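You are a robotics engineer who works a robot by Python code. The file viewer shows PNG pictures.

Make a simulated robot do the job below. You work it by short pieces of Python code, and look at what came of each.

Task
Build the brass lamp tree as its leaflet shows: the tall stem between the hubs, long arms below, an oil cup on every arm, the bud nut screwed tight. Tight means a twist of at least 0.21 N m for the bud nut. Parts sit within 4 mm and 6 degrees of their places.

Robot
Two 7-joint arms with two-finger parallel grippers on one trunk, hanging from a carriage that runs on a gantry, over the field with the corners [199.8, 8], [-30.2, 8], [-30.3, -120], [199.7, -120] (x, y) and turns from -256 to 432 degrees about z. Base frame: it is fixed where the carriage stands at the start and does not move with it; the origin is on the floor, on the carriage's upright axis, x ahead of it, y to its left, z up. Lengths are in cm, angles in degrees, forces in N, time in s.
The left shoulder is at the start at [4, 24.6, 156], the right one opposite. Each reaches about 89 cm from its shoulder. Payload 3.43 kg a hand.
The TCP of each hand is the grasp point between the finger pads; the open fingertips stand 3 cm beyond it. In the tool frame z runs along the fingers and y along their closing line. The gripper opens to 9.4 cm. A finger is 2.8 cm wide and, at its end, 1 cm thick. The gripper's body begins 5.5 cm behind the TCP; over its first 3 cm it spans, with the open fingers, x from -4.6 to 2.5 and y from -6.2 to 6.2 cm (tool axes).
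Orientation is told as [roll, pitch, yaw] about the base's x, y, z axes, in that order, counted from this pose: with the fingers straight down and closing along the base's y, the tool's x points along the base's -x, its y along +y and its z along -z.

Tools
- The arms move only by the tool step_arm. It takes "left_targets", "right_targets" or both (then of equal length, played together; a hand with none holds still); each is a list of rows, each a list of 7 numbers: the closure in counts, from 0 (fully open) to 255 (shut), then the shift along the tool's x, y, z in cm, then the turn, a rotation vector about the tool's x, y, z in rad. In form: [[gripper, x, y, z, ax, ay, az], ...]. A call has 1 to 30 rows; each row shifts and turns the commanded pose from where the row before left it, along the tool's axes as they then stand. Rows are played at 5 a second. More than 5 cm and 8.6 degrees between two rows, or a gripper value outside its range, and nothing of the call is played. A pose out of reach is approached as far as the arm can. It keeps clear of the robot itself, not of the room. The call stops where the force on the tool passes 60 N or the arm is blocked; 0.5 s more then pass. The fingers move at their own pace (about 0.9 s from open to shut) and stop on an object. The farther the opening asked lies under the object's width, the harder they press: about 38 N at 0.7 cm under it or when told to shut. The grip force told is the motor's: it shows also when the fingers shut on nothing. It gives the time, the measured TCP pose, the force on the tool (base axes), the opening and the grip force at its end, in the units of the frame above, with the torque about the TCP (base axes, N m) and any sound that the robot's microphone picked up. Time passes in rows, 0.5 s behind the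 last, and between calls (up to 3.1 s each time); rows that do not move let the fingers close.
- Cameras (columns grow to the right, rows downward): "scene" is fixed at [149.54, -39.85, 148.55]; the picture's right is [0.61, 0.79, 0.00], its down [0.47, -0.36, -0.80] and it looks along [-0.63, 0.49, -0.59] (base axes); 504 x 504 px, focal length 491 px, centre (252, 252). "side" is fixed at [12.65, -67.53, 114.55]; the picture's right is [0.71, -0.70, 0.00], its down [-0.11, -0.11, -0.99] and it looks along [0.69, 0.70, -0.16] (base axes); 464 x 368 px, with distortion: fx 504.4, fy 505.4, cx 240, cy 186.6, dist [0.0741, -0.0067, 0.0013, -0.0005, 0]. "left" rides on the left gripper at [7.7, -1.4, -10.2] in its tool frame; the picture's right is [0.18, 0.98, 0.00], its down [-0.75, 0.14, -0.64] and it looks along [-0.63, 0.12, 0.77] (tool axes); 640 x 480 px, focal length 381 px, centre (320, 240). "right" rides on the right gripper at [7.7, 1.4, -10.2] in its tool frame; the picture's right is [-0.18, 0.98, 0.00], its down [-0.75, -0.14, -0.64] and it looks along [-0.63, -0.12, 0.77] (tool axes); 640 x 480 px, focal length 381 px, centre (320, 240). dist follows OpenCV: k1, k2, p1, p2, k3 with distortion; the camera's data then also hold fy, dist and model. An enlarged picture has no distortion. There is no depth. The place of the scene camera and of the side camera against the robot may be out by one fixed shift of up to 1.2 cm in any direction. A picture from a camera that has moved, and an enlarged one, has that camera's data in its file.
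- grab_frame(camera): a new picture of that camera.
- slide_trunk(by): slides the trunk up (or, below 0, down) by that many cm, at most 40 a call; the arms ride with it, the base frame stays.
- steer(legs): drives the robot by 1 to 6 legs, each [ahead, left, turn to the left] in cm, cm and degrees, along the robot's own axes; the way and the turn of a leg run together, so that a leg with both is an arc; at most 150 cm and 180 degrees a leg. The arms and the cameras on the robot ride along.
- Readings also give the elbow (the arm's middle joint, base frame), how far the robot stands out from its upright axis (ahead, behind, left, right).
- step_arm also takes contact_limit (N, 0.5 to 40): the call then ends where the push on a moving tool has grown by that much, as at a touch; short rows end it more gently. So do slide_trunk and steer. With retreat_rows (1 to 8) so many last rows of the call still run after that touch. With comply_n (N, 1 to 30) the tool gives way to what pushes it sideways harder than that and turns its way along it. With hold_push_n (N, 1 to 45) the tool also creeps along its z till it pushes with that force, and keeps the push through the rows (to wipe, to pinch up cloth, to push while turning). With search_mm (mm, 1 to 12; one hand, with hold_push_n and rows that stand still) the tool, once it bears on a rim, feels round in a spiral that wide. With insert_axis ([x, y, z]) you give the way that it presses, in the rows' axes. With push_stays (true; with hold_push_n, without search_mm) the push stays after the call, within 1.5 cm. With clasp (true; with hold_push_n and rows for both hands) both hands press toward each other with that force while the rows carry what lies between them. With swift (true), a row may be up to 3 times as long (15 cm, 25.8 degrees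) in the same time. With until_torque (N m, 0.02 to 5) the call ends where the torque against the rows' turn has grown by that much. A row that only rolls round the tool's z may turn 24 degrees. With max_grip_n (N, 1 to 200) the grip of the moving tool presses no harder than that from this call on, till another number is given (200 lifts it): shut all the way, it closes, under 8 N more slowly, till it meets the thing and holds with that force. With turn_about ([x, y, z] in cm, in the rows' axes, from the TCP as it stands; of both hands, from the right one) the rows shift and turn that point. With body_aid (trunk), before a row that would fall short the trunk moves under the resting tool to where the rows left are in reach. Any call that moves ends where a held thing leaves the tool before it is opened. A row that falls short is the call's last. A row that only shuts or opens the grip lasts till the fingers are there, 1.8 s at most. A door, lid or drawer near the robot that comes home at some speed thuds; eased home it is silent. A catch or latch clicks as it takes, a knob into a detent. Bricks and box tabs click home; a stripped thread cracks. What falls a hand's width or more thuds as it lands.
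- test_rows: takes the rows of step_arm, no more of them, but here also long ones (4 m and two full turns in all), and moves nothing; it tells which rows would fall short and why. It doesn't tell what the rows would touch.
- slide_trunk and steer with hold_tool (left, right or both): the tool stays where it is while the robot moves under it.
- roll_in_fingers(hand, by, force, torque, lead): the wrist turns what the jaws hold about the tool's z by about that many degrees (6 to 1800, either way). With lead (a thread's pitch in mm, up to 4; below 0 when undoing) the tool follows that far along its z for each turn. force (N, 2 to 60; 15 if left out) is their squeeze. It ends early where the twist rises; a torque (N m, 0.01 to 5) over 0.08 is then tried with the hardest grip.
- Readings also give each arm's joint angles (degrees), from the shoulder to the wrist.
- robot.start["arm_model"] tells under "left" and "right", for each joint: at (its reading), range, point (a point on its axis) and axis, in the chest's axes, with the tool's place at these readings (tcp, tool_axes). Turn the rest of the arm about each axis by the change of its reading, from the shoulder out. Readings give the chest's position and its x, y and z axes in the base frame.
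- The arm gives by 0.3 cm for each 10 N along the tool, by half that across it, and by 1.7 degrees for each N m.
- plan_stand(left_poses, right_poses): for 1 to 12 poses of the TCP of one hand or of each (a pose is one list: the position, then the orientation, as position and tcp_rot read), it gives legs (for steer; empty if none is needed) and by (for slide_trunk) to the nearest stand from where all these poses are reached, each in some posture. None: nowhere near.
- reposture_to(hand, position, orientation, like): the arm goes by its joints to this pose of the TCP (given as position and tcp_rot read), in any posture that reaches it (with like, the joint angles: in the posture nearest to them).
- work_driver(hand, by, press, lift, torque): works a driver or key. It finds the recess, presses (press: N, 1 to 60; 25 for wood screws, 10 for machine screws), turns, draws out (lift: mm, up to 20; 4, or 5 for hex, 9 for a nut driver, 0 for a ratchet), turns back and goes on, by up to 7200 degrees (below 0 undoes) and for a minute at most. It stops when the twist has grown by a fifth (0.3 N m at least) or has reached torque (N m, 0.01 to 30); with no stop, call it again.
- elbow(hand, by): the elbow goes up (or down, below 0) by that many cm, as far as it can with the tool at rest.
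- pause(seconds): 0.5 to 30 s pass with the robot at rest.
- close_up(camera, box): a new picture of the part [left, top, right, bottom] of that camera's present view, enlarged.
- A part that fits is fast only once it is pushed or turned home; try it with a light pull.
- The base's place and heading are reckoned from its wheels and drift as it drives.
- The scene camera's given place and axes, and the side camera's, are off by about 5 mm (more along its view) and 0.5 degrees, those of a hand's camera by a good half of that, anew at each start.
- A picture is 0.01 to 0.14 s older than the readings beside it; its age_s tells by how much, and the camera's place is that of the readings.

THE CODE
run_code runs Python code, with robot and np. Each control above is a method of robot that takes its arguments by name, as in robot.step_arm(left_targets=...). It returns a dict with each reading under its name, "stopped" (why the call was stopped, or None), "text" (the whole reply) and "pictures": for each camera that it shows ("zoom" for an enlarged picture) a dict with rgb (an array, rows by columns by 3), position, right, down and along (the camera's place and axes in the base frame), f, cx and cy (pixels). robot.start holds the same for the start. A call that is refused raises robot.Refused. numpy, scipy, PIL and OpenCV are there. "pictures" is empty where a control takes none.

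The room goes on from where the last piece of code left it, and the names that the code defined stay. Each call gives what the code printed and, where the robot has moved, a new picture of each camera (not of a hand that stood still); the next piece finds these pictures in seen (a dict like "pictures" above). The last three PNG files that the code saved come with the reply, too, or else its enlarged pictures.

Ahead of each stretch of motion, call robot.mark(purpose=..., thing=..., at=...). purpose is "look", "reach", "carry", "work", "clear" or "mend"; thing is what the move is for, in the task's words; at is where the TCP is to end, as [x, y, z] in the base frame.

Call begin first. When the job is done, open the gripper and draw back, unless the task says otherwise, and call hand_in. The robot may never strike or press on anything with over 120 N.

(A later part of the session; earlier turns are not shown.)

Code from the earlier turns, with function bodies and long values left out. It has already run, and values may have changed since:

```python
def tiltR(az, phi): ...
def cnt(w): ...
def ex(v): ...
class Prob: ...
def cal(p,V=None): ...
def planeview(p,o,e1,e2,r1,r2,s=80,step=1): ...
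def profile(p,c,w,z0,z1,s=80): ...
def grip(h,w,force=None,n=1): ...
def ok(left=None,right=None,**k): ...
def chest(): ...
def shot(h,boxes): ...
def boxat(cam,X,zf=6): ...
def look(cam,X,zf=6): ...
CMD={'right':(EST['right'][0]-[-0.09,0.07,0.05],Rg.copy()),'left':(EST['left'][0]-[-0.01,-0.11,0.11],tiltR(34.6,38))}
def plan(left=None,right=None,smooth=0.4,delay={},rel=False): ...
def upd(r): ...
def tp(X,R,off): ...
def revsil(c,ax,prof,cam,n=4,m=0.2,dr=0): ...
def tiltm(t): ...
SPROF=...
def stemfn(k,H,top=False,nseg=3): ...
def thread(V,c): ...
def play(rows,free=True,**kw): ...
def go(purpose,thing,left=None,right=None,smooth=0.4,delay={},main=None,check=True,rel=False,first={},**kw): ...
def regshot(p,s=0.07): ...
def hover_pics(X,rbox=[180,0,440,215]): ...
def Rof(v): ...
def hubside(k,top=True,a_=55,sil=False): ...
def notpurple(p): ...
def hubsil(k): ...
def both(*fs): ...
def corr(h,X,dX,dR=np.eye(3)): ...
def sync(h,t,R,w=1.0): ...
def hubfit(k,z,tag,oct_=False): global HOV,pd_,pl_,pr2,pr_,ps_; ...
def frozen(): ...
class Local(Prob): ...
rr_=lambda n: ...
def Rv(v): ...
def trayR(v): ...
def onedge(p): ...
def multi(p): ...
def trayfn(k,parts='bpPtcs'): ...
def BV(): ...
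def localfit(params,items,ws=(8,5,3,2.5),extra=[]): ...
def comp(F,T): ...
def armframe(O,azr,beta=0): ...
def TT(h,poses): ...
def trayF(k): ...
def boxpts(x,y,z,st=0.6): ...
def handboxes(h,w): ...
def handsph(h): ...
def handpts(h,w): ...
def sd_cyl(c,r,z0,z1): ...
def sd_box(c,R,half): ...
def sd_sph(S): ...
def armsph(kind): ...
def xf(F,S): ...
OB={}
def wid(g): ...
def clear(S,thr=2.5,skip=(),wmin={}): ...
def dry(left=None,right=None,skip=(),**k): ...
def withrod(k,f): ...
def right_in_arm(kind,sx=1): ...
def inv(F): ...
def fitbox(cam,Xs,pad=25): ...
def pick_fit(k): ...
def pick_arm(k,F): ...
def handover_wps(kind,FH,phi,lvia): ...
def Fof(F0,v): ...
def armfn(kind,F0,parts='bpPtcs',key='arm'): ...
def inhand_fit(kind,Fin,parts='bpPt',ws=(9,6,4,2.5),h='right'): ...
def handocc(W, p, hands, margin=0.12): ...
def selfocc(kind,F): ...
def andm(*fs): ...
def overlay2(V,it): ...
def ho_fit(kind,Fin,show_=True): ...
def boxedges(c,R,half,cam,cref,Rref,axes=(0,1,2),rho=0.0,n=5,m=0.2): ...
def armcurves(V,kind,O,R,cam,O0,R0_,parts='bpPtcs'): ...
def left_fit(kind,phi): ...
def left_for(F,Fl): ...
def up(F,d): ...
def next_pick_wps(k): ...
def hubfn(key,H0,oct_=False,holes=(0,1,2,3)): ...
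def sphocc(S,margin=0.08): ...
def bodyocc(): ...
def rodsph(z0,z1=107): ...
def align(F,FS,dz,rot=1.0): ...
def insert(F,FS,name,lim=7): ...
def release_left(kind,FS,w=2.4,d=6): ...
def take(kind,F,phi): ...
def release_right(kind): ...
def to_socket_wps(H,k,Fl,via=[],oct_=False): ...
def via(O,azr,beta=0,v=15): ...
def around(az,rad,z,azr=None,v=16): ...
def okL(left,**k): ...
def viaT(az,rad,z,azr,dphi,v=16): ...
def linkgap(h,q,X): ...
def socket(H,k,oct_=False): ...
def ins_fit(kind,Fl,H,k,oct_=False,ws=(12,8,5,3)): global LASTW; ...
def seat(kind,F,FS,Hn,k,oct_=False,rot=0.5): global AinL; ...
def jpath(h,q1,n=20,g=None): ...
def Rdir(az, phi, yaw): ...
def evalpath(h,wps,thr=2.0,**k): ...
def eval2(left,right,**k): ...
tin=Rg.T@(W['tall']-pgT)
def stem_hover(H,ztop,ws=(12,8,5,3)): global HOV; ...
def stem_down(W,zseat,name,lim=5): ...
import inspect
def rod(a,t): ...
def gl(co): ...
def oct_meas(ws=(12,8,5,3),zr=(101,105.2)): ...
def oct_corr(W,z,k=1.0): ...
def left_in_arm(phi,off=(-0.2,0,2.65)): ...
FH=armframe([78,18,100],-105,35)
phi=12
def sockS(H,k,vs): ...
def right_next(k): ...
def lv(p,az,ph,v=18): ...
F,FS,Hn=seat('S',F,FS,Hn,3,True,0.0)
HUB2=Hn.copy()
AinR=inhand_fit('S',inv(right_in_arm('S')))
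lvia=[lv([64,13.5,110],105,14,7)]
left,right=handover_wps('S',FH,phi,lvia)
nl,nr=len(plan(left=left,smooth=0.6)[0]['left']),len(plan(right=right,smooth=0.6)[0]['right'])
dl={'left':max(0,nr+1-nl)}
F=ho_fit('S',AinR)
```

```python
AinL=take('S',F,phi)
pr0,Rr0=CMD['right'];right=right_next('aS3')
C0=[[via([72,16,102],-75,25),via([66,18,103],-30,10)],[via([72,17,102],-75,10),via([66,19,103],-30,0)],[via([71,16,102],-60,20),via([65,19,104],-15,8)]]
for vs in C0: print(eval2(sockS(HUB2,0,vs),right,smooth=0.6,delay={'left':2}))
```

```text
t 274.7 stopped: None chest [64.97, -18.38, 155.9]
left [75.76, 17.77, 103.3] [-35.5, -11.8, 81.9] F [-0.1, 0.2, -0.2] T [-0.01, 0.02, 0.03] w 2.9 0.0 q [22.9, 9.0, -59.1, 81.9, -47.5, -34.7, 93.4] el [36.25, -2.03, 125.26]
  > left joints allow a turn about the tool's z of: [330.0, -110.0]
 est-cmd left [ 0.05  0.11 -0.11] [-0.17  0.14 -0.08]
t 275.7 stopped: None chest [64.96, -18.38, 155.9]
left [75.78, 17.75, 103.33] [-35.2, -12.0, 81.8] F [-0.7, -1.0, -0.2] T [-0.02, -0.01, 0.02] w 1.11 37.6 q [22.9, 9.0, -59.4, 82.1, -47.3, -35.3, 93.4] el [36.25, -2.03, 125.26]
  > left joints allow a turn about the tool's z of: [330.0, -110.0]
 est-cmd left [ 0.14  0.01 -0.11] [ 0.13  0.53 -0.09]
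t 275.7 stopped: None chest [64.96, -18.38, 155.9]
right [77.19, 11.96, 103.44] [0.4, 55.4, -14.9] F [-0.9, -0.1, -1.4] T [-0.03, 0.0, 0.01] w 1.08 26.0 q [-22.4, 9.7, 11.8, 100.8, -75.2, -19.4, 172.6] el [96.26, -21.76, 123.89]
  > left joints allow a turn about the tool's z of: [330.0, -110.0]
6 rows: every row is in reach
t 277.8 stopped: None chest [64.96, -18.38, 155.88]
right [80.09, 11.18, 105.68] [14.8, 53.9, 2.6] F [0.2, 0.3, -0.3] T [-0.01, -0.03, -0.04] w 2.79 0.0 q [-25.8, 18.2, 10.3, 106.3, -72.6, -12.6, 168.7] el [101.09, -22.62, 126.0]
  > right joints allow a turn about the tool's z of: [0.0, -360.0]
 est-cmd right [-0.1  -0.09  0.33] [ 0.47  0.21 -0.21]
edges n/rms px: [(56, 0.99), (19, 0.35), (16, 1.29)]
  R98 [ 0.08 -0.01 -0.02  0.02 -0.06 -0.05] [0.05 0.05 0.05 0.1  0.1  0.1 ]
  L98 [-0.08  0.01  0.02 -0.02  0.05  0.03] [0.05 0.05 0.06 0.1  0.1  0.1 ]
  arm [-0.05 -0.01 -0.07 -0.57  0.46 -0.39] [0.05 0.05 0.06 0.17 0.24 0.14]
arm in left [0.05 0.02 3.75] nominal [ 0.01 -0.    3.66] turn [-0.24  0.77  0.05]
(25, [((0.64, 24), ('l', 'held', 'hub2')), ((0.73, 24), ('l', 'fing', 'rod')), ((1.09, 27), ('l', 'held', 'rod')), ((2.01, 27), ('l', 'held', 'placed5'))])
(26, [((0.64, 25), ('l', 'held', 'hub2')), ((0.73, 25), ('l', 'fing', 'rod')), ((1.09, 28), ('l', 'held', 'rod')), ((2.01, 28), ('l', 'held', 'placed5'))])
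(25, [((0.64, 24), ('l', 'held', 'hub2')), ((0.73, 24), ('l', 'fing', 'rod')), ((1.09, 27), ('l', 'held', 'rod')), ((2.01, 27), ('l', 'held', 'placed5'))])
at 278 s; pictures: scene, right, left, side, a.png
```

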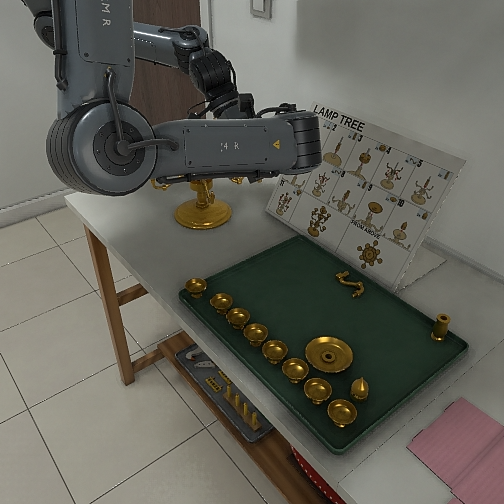

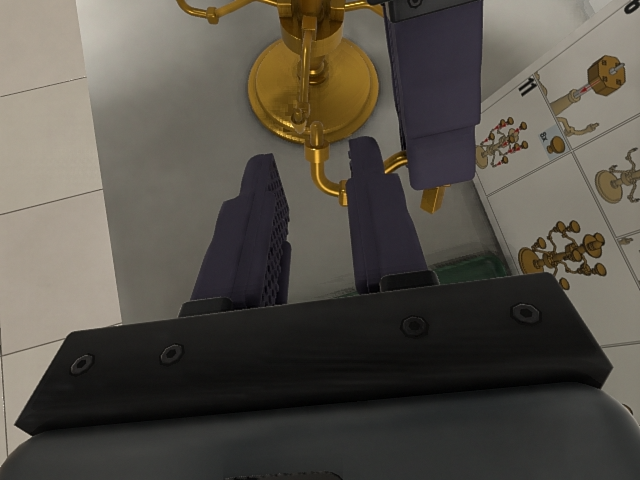

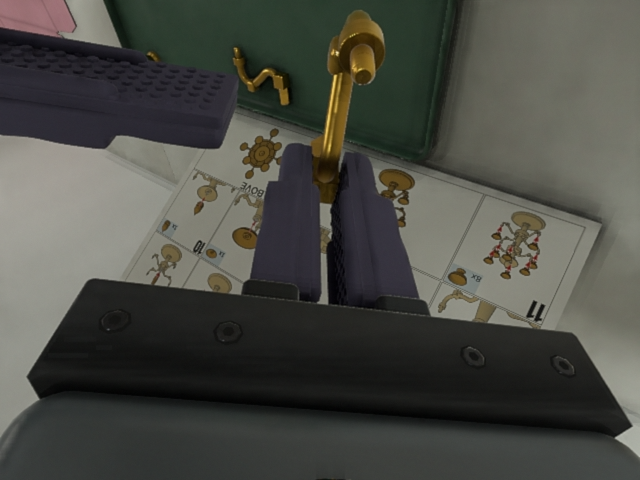

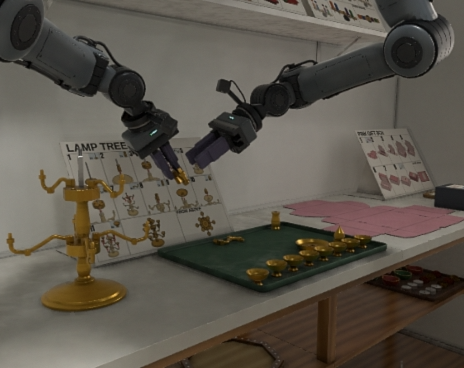

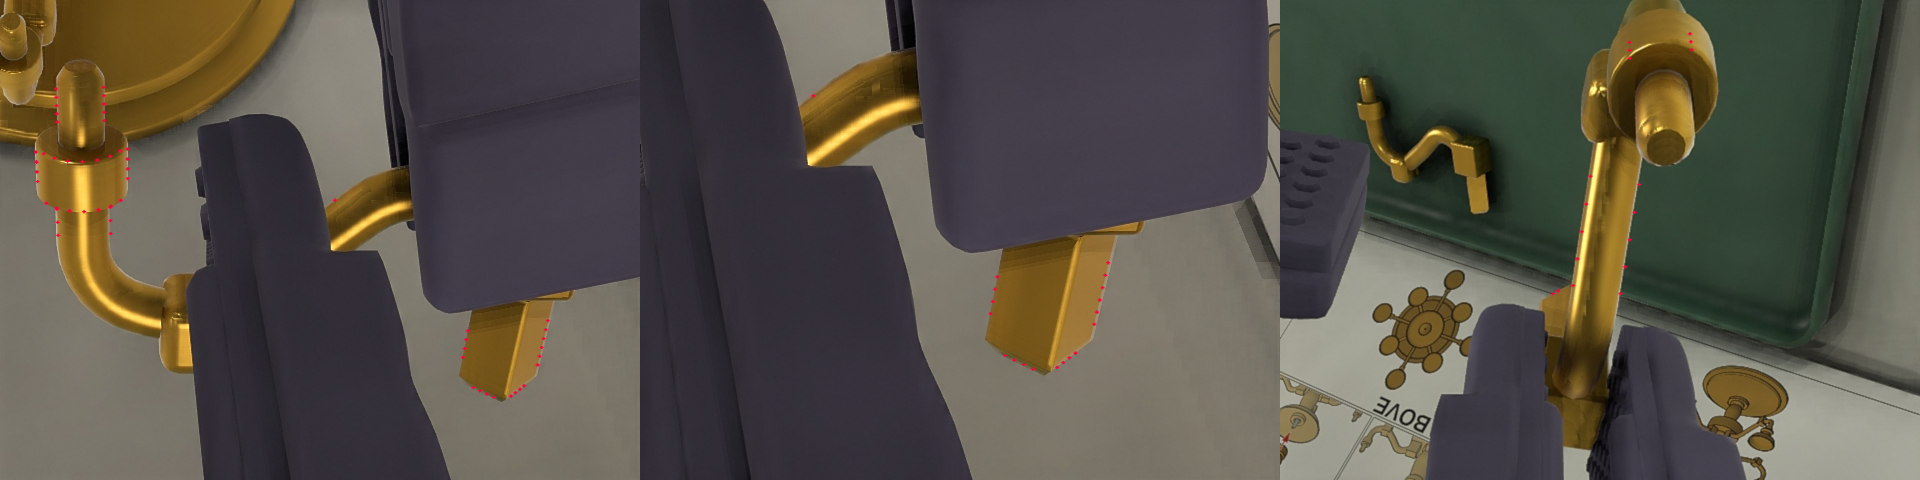

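```python
left=sockS(HUB2,0,C0[0])
r=go('carry','short arm',left=left,right=right,smooth=0.6,delay={'left':2},main='left')
F,FS,Hn=ins_fit('S',AinL,HUB2,0,True)
```

```text
25 rows: every row is in reach
t 283.2 stopped: None chest [64.96, -18.39, 155.9]
left [59.25, 18.5, 106.36] [-0.9, -13.2, -153.2] F [-0.7, -0.4, -1.2] T [0.03, 0.02, 0.02] w 1.11 37.7 q [10.8, 1.9, -45.7, 91.2, 8.6, -109.5, 147.8] el [40.71, -7.83, 123.18]
right [103.41, 23.79, 86.81] [0.0, -0.3, 90.1] F [-0.3, -0.3, -0.4] T [0.02, 0.01, 0.0] w 2.79 0.0 q [19.8, 38.9, -44.7, 52.8, -48.2, -28.4, 75.3] el [107.82, 0.61, 130.43]
  > left joints allow a turn about the tool's z of: [140.0, -50.0]
  > right joints allow a turn about the tool's z of: [330.0, -310.0]
 est-cmd left [0.1  0.03 0.06] [ 0.1   0.4  -0.19]
 est-cmd right [0.03 0.06 0.2 ] [ 0.33  0.42 -0.21]
edges n/rms px: [(37, 1.1), (22, 0.6), (73, 1.17), (76, 0.76), (8, 0.74), (53, 1.42), (68, 0.99)]
  L99 [ 0.06 -0.05 -0.04  0.08  0.16  0.03] [0.02 0.01 0.02 0.1  0.1  0.09]
  arm [ 0.05 -0.03 -0.    0.19  0.12  0.18] [0.01 0.01 0.01 0.2  0.15 0.14]
  H [ 56.29  17.1  100.14  -0.56  -0.56 -17.93] [0.01 0.01 0.01 0.13 0.11 0.13]
est-cmd [ 0.16 -0.02  0.02] arm in left [0.05 0.01 3.71]
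in socket frame: O [ 0.34 -0.07  2.5 ] tip [ 0.31 -0.02  0.7 ] turn [ 1.64  0.73 -0.32]
at 283 s; pictures: scene, right, left, side, a.png
```

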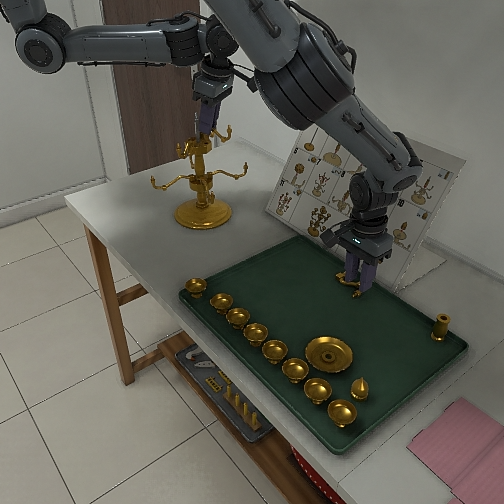

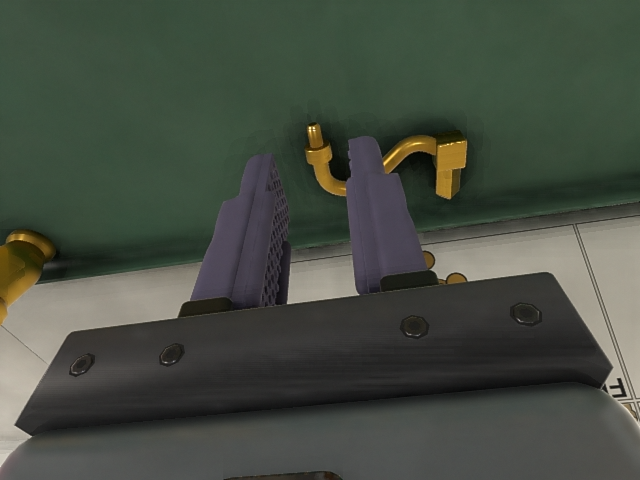

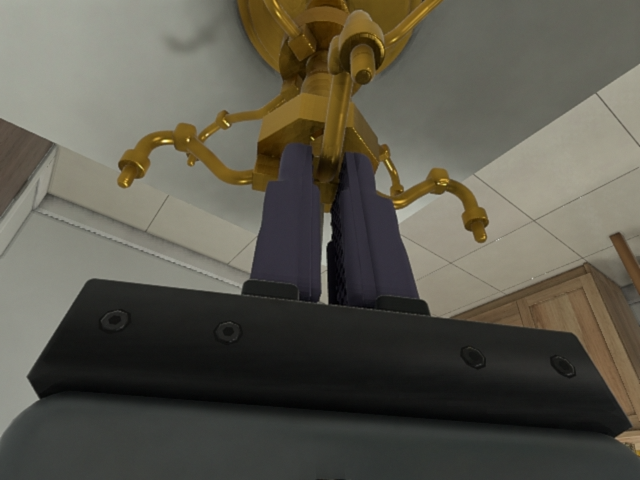

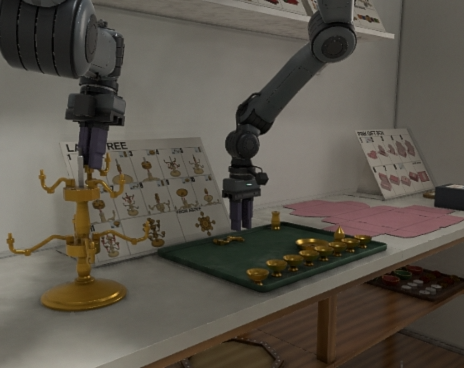

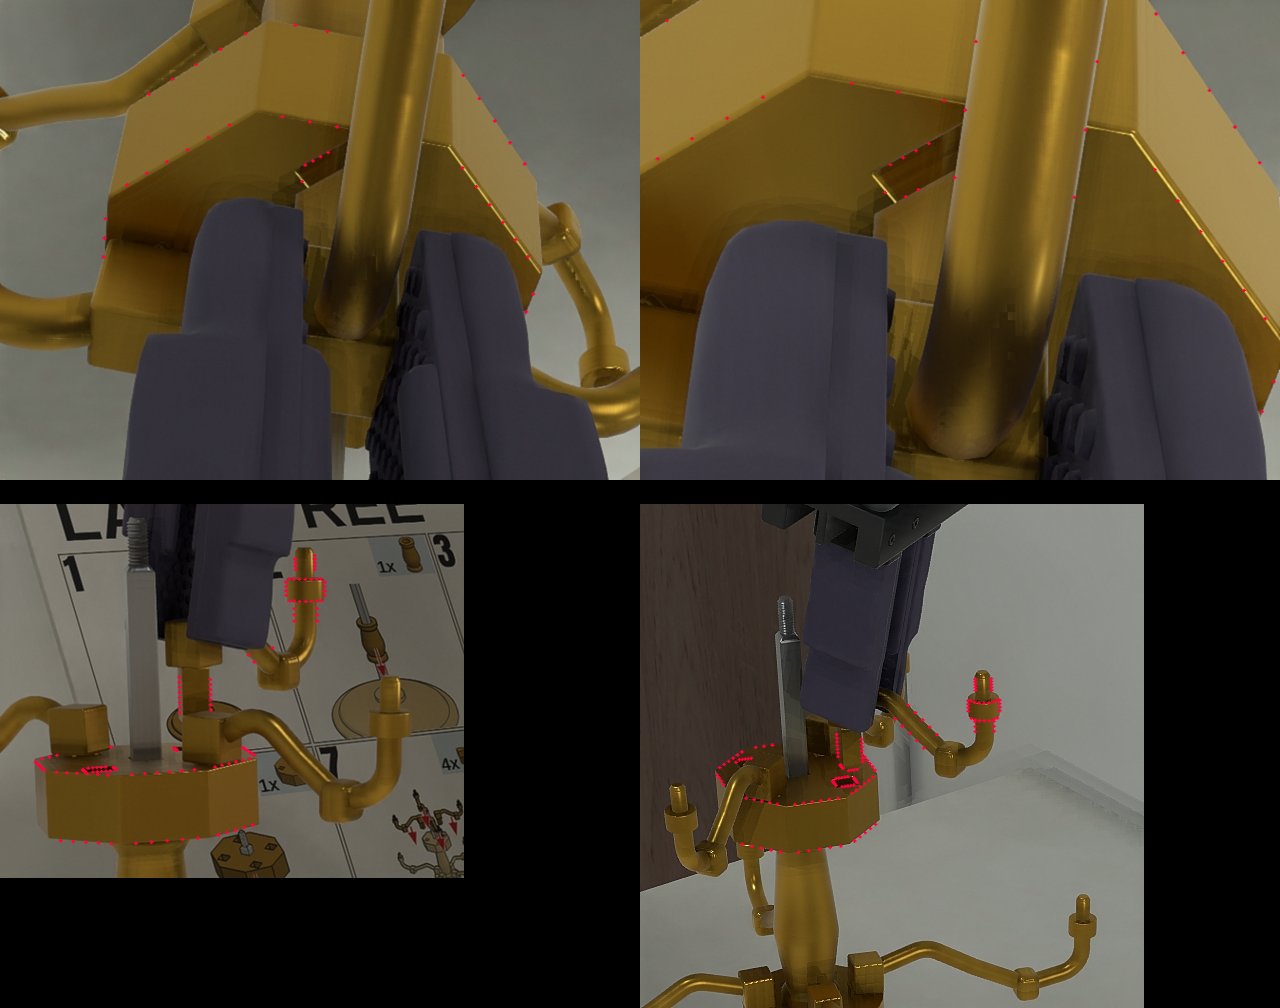

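```python
F,FS,Hn=seat('S',F,FS,Hn,0,True,0.4)
```

```text
4 rows: every row is in reach
t 284.3 stopped: None chest [64.97, -18.38, 155.9]
left [58.88, 18.56, 105.8] [-0.1, -12.7, -152.9] F [-0.8, -0.6, -1.1] T [0.02, 0.02, 0.0] w 1.11 37.7 q [10.0, 1.6, -44.3, 90.9, 8.8, -108.9, 146.7] el [40.66, -8.19, 122.8]
  > left joints allow a turn about the tool's z of: [140.0, -60.0]
 est-cmd left [ 0.08  0.13 -0.07] [-0.    0.13  0.12]
edges n/rms px: [(32, 0.87), (19, 1.09), (73, 1.06), (70, 0.67), (7, 0.85), (49, 1.33), (66, 0.71)]
  L100 [ 0.1  -0.08  0.06 -0.09  0.25 -0.01] [0.02 0.01 0.02 0.1  0.1  0.09]
  arm [ 0.09 -0.1   0.03 -0.17  0.05  0.3 ] [0.01 0.01 0.01 0.21 0.16 0.15]
  H [ 56.3   17.09 100.15  -0.02  -0.62 -18.59] [0.01 0.01 0.01 0.13 0.11 0.16]
est-cmd [ 0.18  0.06 -0.01] arm in left [0.05 0.03 3.74]
in socket frame: O [0.07 0.04 1.97] tip [0.05 0.04 0.17] turn [0.04 0.56 1.05]
t 286.0 stopped: None chest [64.98, -18.38, 155.91]
left [58.91, 18.38, 103.87] [0.1, -12.8, -153.0] F [2.7, -0.1, 2.9] T [-0.03, 0.0, 0.05] w 1.11 37.9 q [9.6, 1.4, -44.3, 88.0, 9.1, -105.8, 146.4] el [40.52, -8.49, 122.79]
  > left joints allow a turn about the tool's z of: [150.0, -70.0]
 est-cmd left [0.05 0.1  0.22] [-0.1   0.09  0.13]
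left to go 0.030121596845390286
edges n/rms px: [(23, 0.4), (15, 0.63), (69, 1.02), (48, 0.97), (5, 1.51), (35, 0.74), (44, 0.62)]
  L101 [ 0.08 -0.02 -0.04 -0.06 -0.19 -0.1 ] [0.02 0.02 0.02 0.11 0.1  0.09]
  arm [ 0.09 -0.02 -0.06  0.08 -0.03 -0.25] [0.01 0.02 0.03 0.27 0.26 0.17]
  H [ 56.29  17.11 100.16   0.19   0.23 -18.49] [0.01 0.01 0.01 0.13 0.12 0.17]
est-cmd [0.13 0.08 0.19] arm in left [0.06 0.   3.74]
in socket frame: O [-0.    0.03  0.02] tip [ 0.01  0.01 -1.78] turn [-0.45 -0.28  0.41]
at 286 s; pictures: scene, left, side, a.png
```

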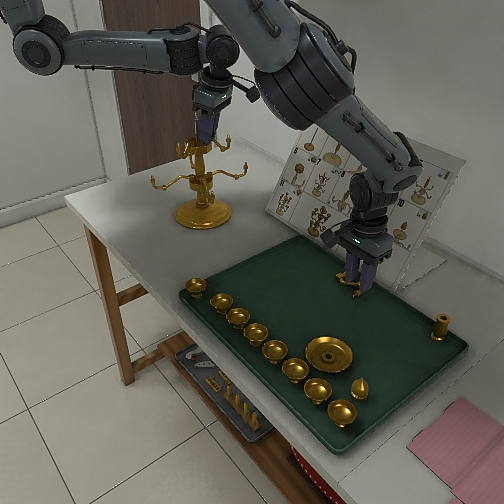

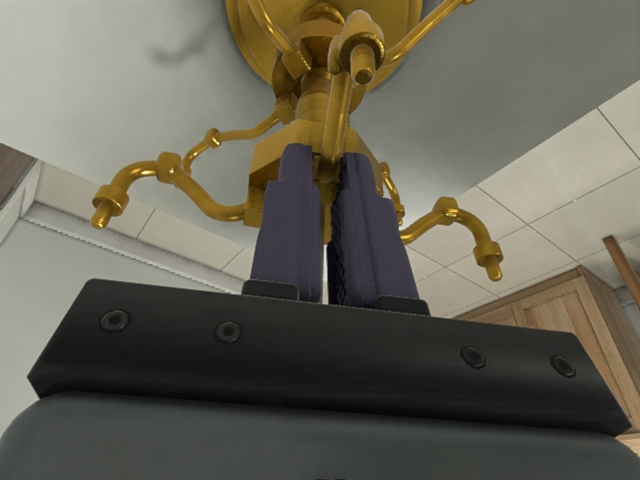

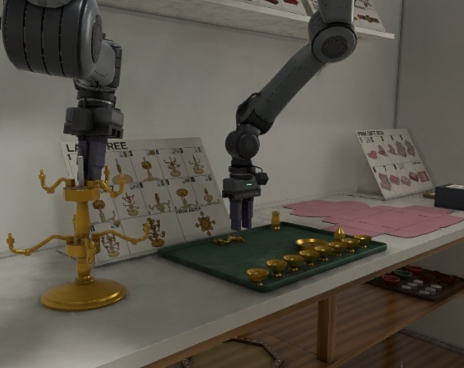

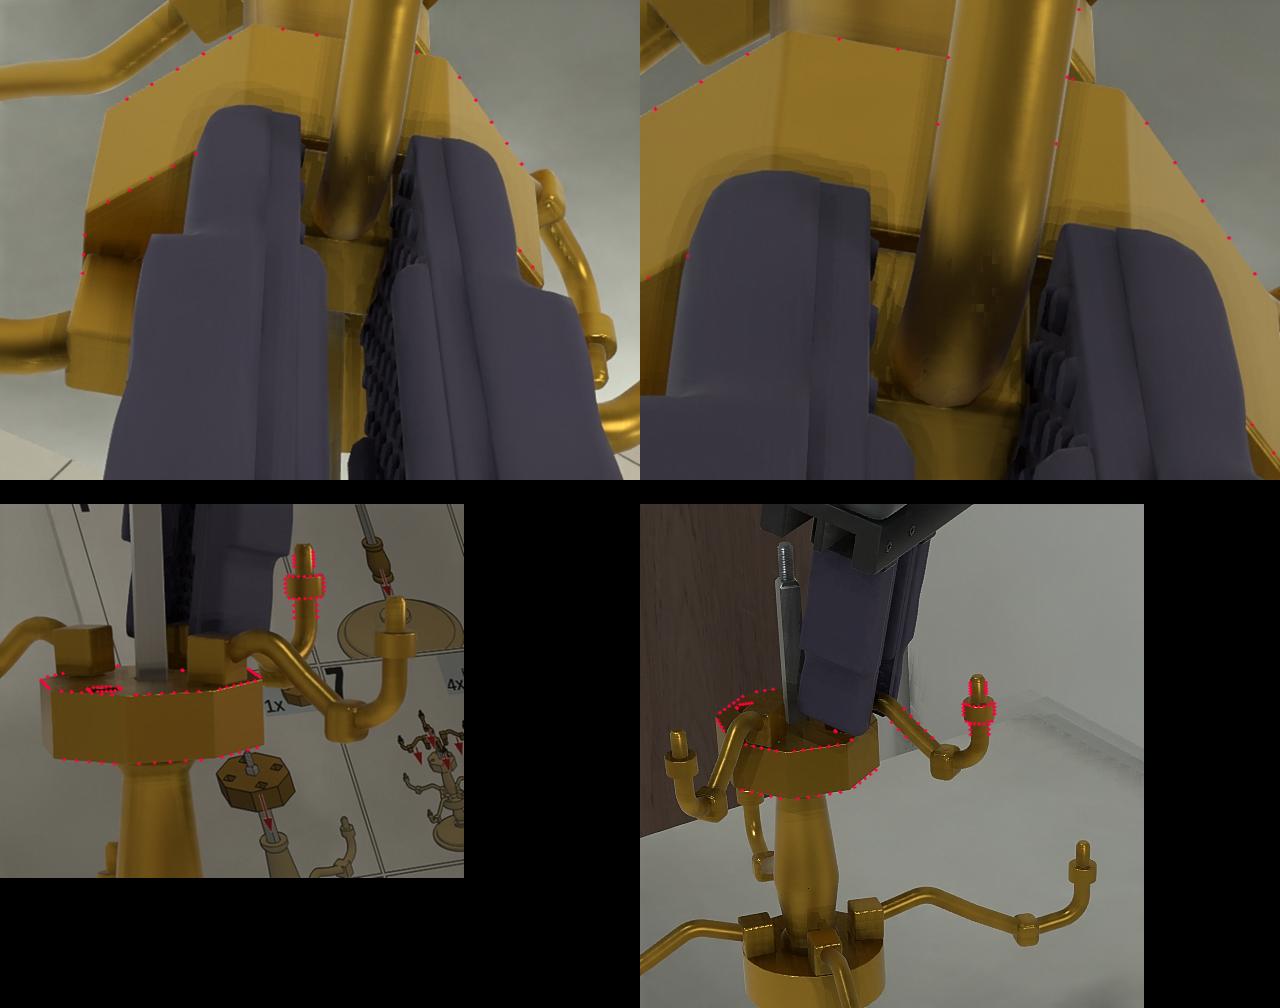

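```python
pc_,Rc=CMD['left'];print(okL([(pc_-5*Rc[:,2],None,None,10)]))
release_left('S',FS,2.0,5);HUB2=Hn.copy()
F=pick_fit('aS3');pk=comp(F,right_in_arm('S'));dry(right=[(pk[0],pk[1],None,5)],rel=True)
pick_arm('aS3',F)
AinR=inhand_fit('S',inv(right_in_arm('S')));print(AinR[0])
for lvia in ([lv([66,19,109],170,10,12),lv([69,17,109],120,12,12)],[lv([68,20,108],175,10,12),lv([72,17,108],120,12,12)],[lv([66,19,108],180,5,12),lv([70,17,108],125,5,12)]):
    left,right=handover_wps('S',FH,phi,lvia)
    nl,nr=len(plan(left=left,smooth=0.6)[0]['left']),len(plan(right=right,smooth=0.6)[0]['right'])
    print(nr,nl,eval2(left,right,smooth=0.6,delay={'left':max(0,nr+1-nl)}))
```

```text
(5, 'every row is in reach')
6 rows: every row is in reach
t 288.0 stopped: None chest [64.96, -18.38, 155.9]
left [59.86, 18.9, 108.52] [-0.1, -12.8, -152.9] F [0.1, 0.5, -0.1] T [-0.02, 0.03, 0.0] w 1.99 0.2 q [11.8, 1.0, -45.3, 93.3, 9.7, -113.0, 146.7] el [40.84, -7.16, 123.19]
  > left joints allow a turn about the tool's z of: [120.0, -40.0]
 est-cmd left [ 0.09  0.04 -0.  ] [0.09 0.22 0.16]
edges n/rms px: [(91, 0.83)]
  R102 [-0.01 -0.04  0.01  0.    0.03  0.01] [0.03 0.03 0.03 0.1  0.1  0.09]
  aS3 [97.42 25.87 80.89 -0.08 -0.49  0.33] [0.03 0.03 0.03 0.25 0.18 0.14]
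est [103.37  23.75  86.72] cmd [103.39  23.7   86.53]
6 rows: every row is in reach
clearances: [((0.19, 8), ('r', 'fing', 'table')), ((0.26, 5), ('r', 'fing', 'aS3'))]
6 rows: every row is in reach
t 289.6 stopped: None chest [64.96, -18.38, 155.9]
right [103.54, 23.69, 83.59] [-0.4, 0.0, 90.2] F [0.2, 0.6, 0.1] T [0.0, 0.03, 0.02] w 2.79 0.1 q [22.5, 33.6, -46.7, 41.1, -43.8, -25.3, 69.2] el [104.93, 2.25, 129.37]
  > right joints allow a turn about the tool's z of: [330.0, -310.0]
 est-cmd right [0.08 0.02 0.3 ] [ 0.38  0.58 -0.3 ]
t 290.8 stopped: None chest [64.97, -18.38, 155.9]
right [103.53, 23.74, 83.6] [-0.8, 0.3, 90.1] F [0.1, 0.1, 0.0] T [0.0, -0.02, 0.03] w 1.07 25.8 q [22.7, 33.4, -46.9, 40.8, -44.0, -25.8, 69.3] el [104.63, 1.88, 129.76]
  > right joints allow a turn about the tool's z of: [330.0, -310.0]
 est-cmd right [0.08 0.11 0.33] [ 0.15  0.14 -0.36]
edges n/rms px: [(63, 1.05)]
  R104 [-0. -0.  0.  0.  0.  0.] [0. 0. 0. 0. 0. 0.]
  arm [-0.   -0.09  0.07 -0.56  1.23  0.97] [0.01 0.02 0.02 0.43 0.33 0.21]
[-2.11  5.97  2.53]
21 23 (23, [((1.51, 24), ('l', 'fing', 'otherhand')), ((1.54, 23), ('r', 'fing', 'otherhand')), ((2.11, 4), ('l', 'fing', 'placed7')), ((2.39, 22), ('r', 'held', 'otherhand'))])
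21 23 (23, [((1.51, 24), ('l', 'fing', 'otherhand')), ((1.54, 23), ('r', 'fing', 'otherhand')), ((1.64, 3), ('l', 'fing', 'placed7')), ((2.39, 22), ('r', 'held', 'otherhand'))])
21 23 (23, [((1.51, 24), ('l', 'fing', 'otherhand')), ((1.54, 23), ('r', 'fing', 'otherhand')), ((1.64, 3), ('l', 'fing', 'placed7')), ((2.39, 22), ('r', 'held', 'otherhand'))])
at 291 s; pictures: scene, right, left, side, a.png
```

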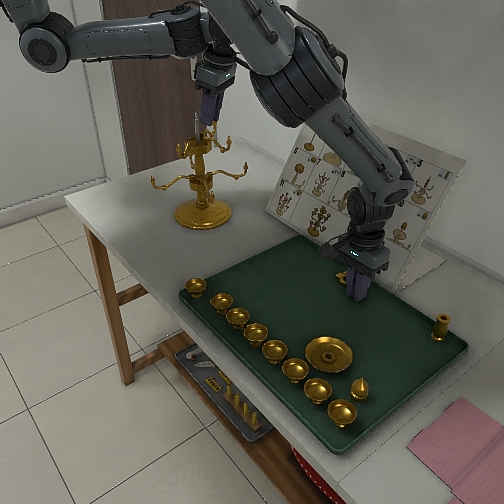

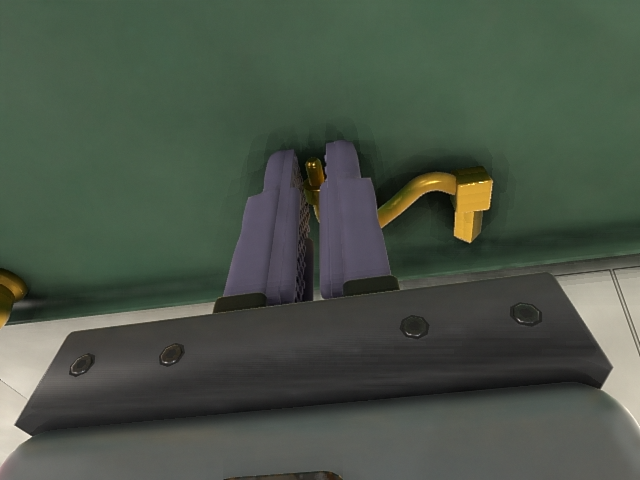

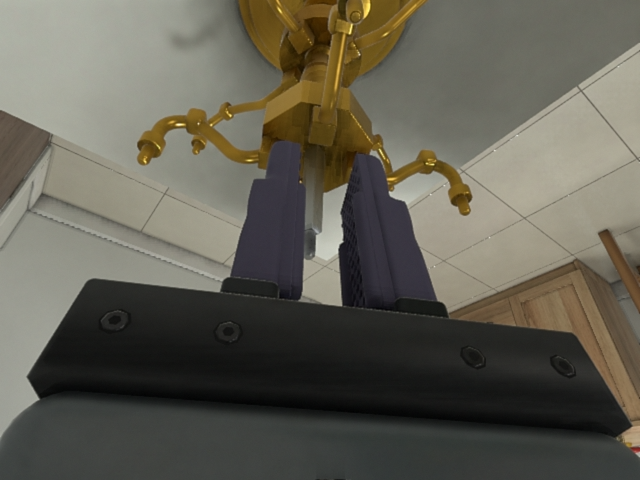

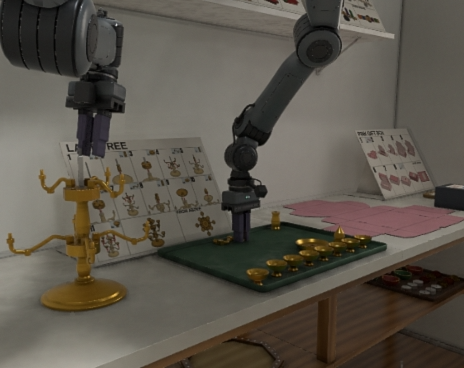

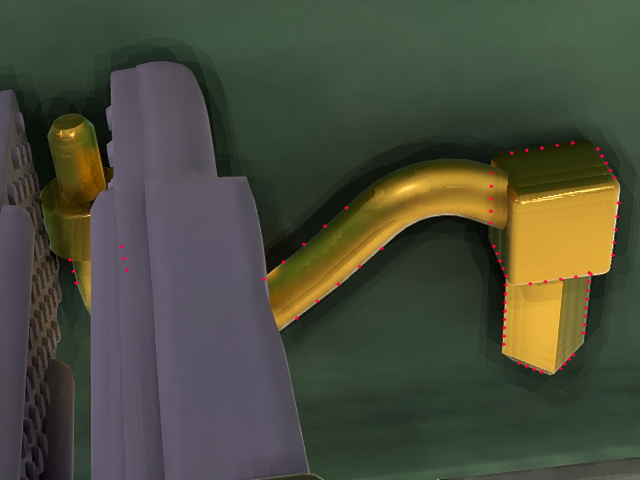

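```python
lvia=[lv([66,18.5,109.3],170,9,12),lv([69,17,109.5],120,12,12)]
left,right=handover_wps('S',FH,phi,lvia)
dry(left,right,smooth=0.6)
r=go('carry','short arm',left=left,right=right,smooth=0.6)
F=ho_fit('S',AinR)
```

```text
23 rows: every row is in reach
clearances: [((-0.42, 0), ('r', 'held', 'table')), ((0.05, 0), ('r', 'fing', 'table')), ((1.51, 24), ('l', 'fing', 'otherhand')), ((1.54, 23), ('r', 'fing', 'otherhand')), ((1.63, 0), ('l', 'fing', 'rod')), ((2.19, 0), ('r', 'held', 'leaflet')), ((2.25, 4), ('l', 'fing', 'placed7')), ((2.39, 22), ('r', 'held', 'otherhand'))]
23 rows: every row is in reach
t 296.3 stopped: None chest [64.96, -18.38, 155.87]
left [73.87, 17.58, 105.66] [-35.2, -9.9, 82.1] F [-0.3, -1.3, -0.6] T [-0.01, -0.01, -0.01] w 2.91 0.0 q [2.8, -7.8, -23.1, 85.7, -63.0, -59.8, 70.5] el [45.52, -11.6, 122.69]
right [77.24, 12.05, 103.59] [0.4, 55.2, -14.9] F [0.2, 0.9, -0.2] T [-0.02, -0.01, 0.01] w 1.07 26.7 q [-22.0, 8.8, 12.8, 100.8, -76.6, -20.3, 172.6] el [96.03, -21.62, 123.73]
  > left joints allow a turn about the tool's z of: [330.0, -10.0]
  > right joints allow a turn about the tool's z of: [0.0, -360.0]
 est-cmd left [ 0.12  0.01 -0.04] [0.16 0.45 0.28]
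 est-cmd right [-0.11  0.09  0.32] [ 0.24  0.17 -0.17]
edges n/rms px: [(45, 0.6), (25, 1.04)]
  R105 [ 0.06 -0.01 -0.02  0.   -0.05  0.01] [0.05 0.05 0.05 0.1  0.1  0.1 ]
  L105 [-0.06  0.01  0.02 -0.01  0.06 -0.02] [0.05 0.05 0.05 0.1  0.1  0.1 ]
  arm [ 0.01  0.02 -0.15 -0.34 -1.06  0.6 ] [0.05 0.05 0.06 0.22 0.21 0.16]
arm in right [-2.19  5.99  2.66] [-2.11  5.97  2.53]
at 296 s; pictures: scene, right, left, side, a.png
```

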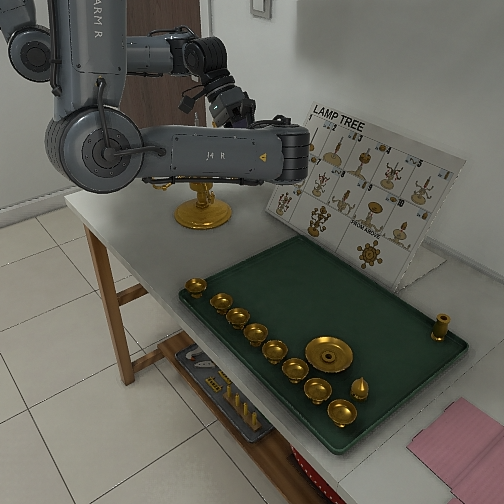

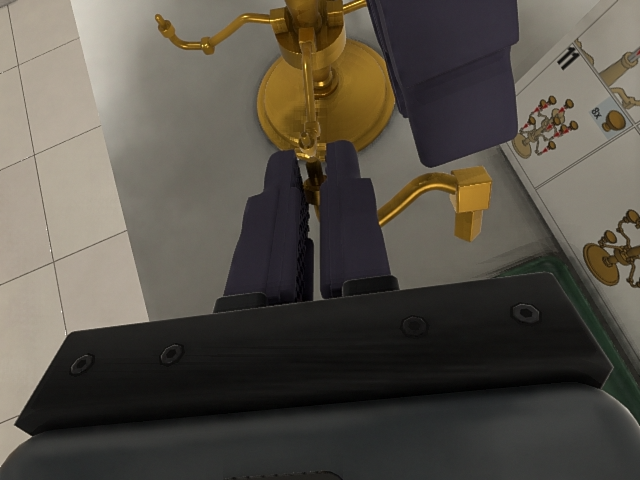

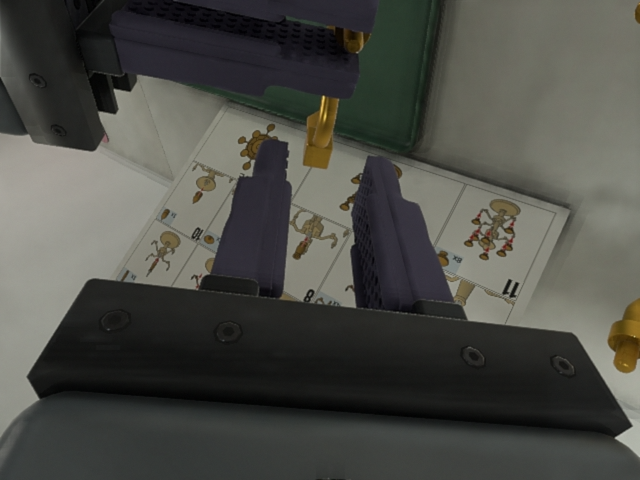

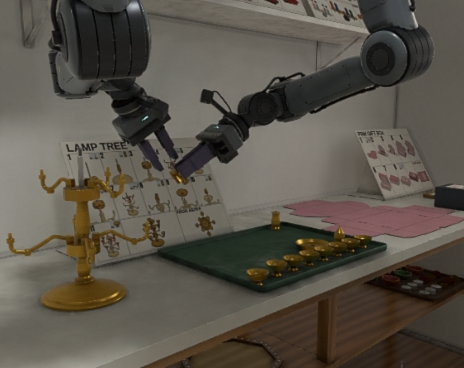

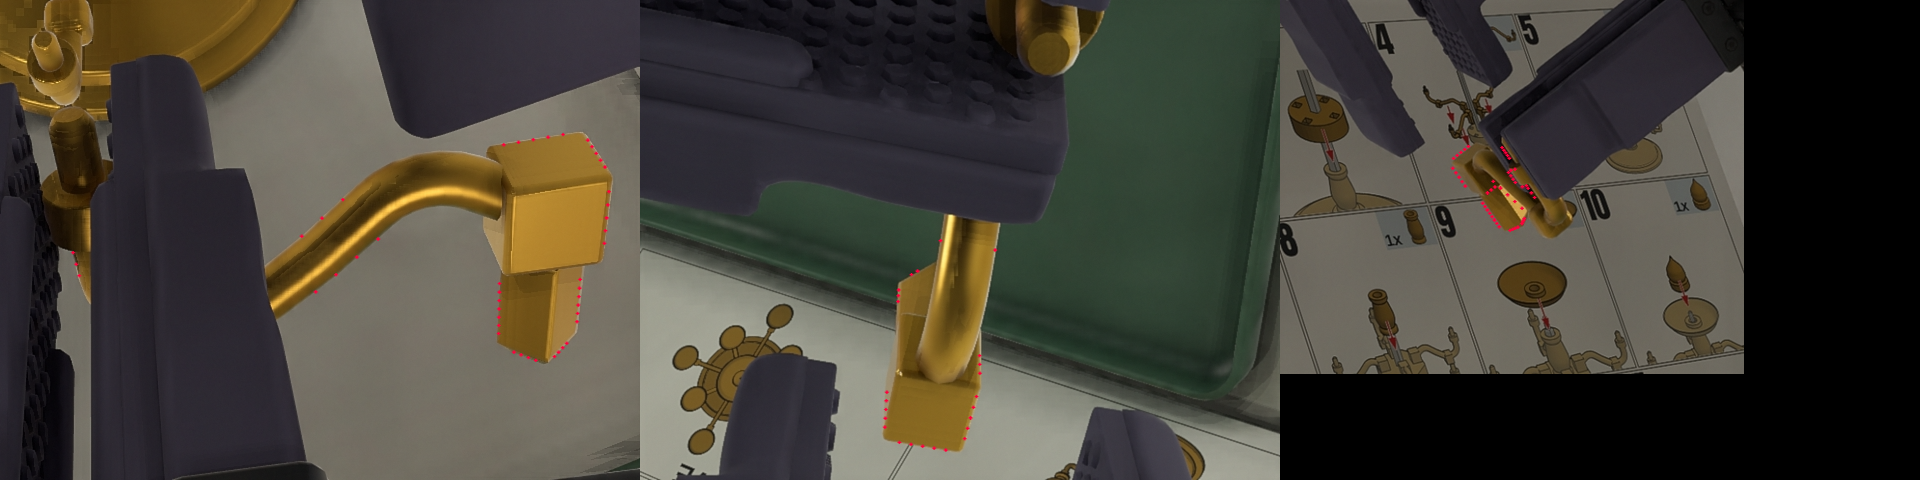

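```python
AinL=take('S',F,phi)
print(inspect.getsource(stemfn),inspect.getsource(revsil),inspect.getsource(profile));print(SPROF);print(tin,BV()['stem2b'])
for n in('stem2','dish','bud'): print(n,[c.cell_contents for c in OB[n].__closure__])
```

```text
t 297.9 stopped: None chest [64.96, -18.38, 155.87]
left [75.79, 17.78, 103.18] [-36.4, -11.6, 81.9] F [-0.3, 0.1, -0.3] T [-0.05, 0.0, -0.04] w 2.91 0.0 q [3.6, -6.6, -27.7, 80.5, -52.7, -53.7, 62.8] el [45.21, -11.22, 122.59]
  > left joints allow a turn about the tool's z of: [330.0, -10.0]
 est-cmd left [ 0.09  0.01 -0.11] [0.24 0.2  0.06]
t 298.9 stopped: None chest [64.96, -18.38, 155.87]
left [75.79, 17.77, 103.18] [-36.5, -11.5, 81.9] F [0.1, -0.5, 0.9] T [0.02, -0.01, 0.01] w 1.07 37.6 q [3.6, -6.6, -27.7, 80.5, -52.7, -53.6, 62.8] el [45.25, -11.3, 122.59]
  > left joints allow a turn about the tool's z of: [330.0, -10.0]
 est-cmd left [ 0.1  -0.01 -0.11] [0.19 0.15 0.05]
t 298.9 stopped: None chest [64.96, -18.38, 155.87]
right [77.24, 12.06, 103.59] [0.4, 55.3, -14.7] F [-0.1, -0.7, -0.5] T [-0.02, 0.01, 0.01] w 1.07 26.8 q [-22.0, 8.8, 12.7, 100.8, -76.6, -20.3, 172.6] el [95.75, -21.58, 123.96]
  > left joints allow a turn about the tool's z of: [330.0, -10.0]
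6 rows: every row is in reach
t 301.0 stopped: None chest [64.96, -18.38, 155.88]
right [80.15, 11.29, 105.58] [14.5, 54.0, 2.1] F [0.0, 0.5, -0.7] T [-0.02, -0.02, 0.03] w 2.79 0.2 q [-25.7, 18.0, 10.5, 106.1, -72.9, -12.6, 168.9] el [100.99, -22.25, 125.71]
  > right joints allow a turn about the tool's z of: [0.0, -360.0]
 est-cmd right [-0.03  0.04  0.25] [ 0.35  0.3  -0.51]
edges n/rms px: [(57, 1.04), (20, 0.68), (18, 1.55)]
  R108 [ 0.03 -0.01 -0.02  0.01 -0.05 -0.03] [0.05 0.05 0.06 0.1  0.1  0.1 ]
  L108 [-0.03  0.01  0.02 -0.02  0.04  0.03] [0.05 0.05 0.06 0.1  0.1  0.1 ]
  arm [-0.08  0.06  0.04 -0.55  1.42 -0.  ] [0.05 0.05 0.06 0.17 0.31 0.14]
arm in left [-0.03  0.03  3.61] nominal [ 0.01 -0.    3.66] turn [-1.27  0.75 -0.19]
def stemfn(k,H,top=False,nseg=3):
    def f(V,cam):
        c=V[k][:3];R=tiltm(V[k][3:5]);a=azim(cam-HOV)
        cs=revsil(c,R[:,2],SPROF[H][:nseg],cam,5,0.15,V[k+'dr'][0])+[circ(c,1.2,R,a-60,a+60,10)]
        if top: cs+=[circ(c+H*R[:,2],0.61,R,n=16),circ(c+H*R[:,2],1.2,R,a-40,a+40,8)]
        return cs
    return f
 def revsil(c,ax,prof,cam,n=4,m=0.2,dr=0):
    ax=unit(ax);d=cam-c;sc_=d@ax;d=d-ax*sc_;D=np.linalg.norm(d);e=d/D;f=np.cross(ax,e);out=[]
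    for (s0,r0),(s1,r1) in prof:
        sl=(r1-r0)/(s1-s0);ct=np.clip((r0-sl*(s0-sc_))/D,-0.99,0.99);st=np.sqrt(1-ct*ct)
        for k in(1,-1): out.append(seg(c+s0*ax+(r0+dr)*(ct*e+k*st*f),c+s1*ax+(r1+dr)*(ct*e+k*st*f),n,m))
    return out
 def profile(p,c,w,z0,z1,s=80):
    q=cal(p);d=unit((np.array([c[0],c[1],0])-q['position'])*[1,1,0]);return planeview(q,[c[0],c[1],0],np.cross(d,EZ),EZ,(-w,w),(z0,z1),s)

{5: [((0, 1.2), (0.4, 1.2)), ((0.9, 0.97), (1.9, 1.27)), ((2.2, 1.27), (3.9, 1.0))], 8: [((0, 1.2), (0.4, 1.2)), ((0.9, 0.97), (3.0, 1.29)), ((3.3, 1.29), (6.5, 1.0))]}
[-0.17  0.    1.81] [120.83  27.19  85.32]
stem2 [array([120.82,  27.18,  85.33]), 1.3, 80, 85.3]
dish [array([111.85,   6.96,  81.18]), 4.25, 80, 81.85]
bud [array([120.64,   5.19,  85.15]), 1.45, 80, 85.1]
at 301 s; pictures: scene, right, left, side, a.png
```

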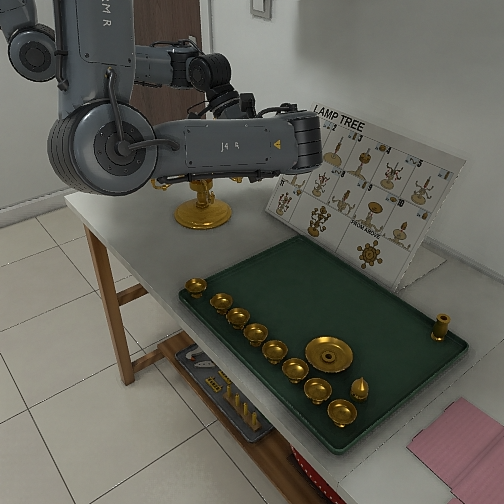

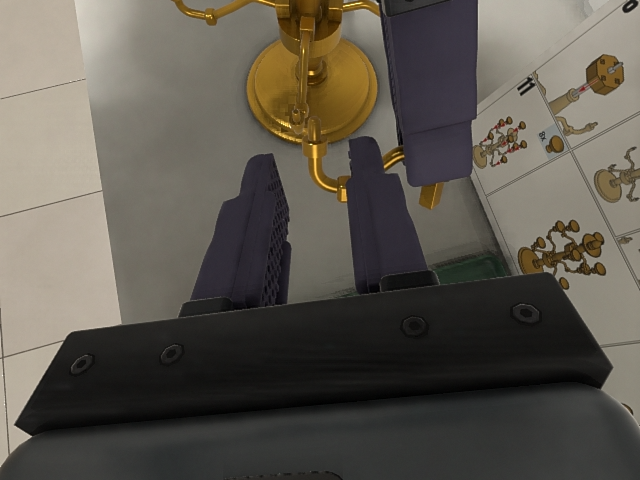

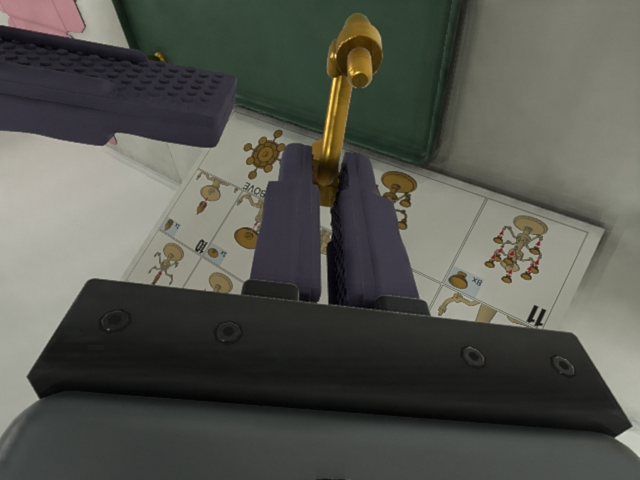

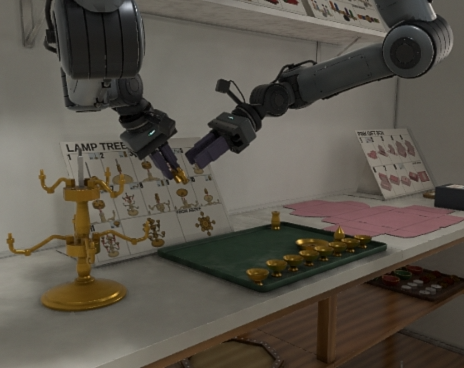

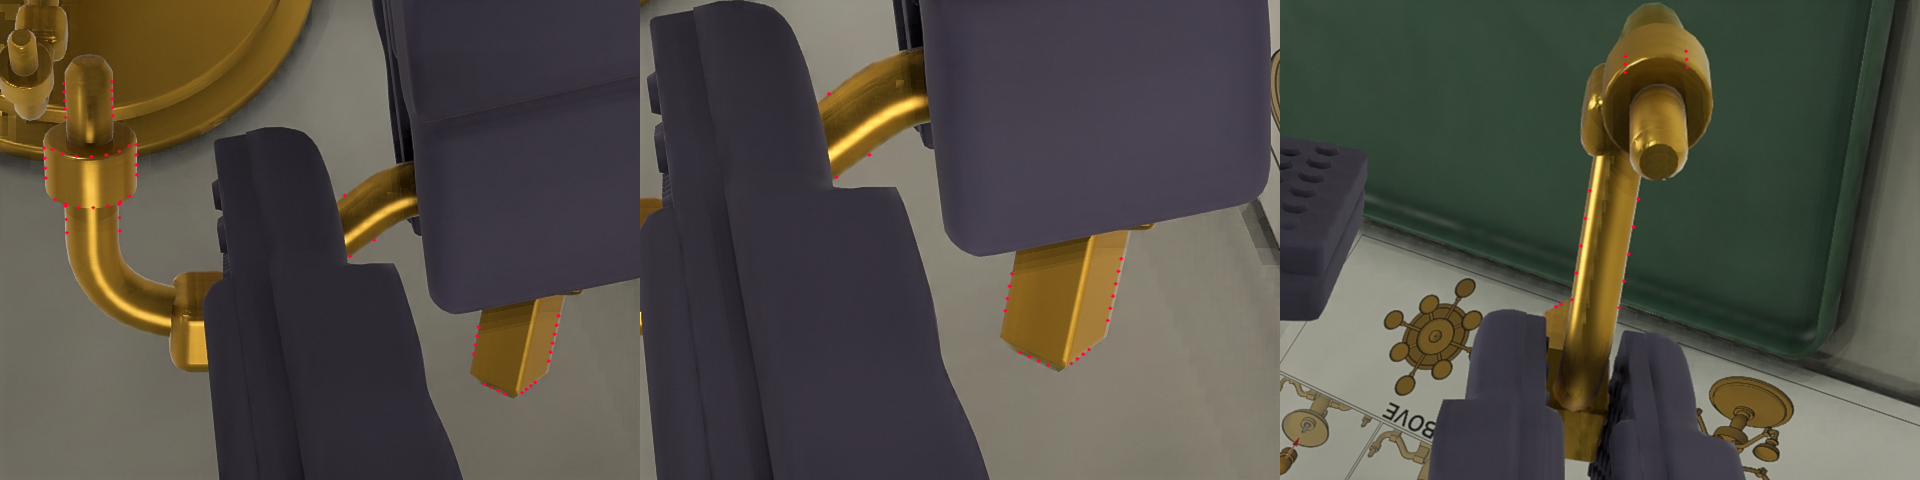

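```python
pr0,Rr0=CMD['right'];ST2=BV()['stem2b'].copy()
def stem_wps(az,ph):
    Rg=tiltR(az,ph);pg=tp(ST2-[0,0,0.25],Rg,np.array([0,0,2.0]))
    return [(pr0-4*Rr0[:,2],Rr0@ex([0,0,-12]),None,12),(pg-11*Rg[:,2],Rg,cnt(4.4),18),(pg-4*Rg[:,2],Rg,None,8)],pg,Rg
for az,ph in((75,28),(90,28),(60,28)):
    right,pg,Rg=stem_wps(az,ph)
    print(az,ph,TT('right',[(w[0],w[1]) for w in right]+[(pg,Rg),(pg+[0,0,6],Rg)]))
right,pg,Rg=stem_wps(75,28)
C2=[[via([68,12,106],-115,20),via([58,10,107.5],-140,5)],[via([68,12,106],-125,20),via([58,11,107.5],-150,0),via([52,13,107],-153,0)],[via([69,11,105],-120,25),via([59,10,107.5],-135,10),via([52,12,107],-150,0)]]
for vs in C2: print(eval2(sockS(HUB2,2,vs),right,smooth=0.6,delay={'left':2}))
```

```text
75 28 every row is in reach
90 28 every row is in reach
60 28 every row is in reach
(21, [((0.66, 19), ('l', 'held', 'hub2')), ((0.8, 23), ('l', 'fing', 'rod')), ((1.12, 23), ('l', 'held', 'rod')), ((1.81, 11), ('l', 'held', 'placed6'))])
(21, [((0.66, 19), ('l', 'held', 'hub2')), ((0.8, 23), ('l', 'fing', 'rod')), ((1.12, 23), ('l', 'held', 'rod')), ((1.98, 10), ('l', 'held', 'placed6'))])
(21, [((0.66, 19), ('l', 'held', 'hub2')), ((0.8, 23), ('l', 'fing', 'rod')), ((1.12, 23), ('l', 'held', 'rod')), ((1.75, 11), ('l', 'held', 'placed6'))])
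at 301 s; pictures: scene, side
```

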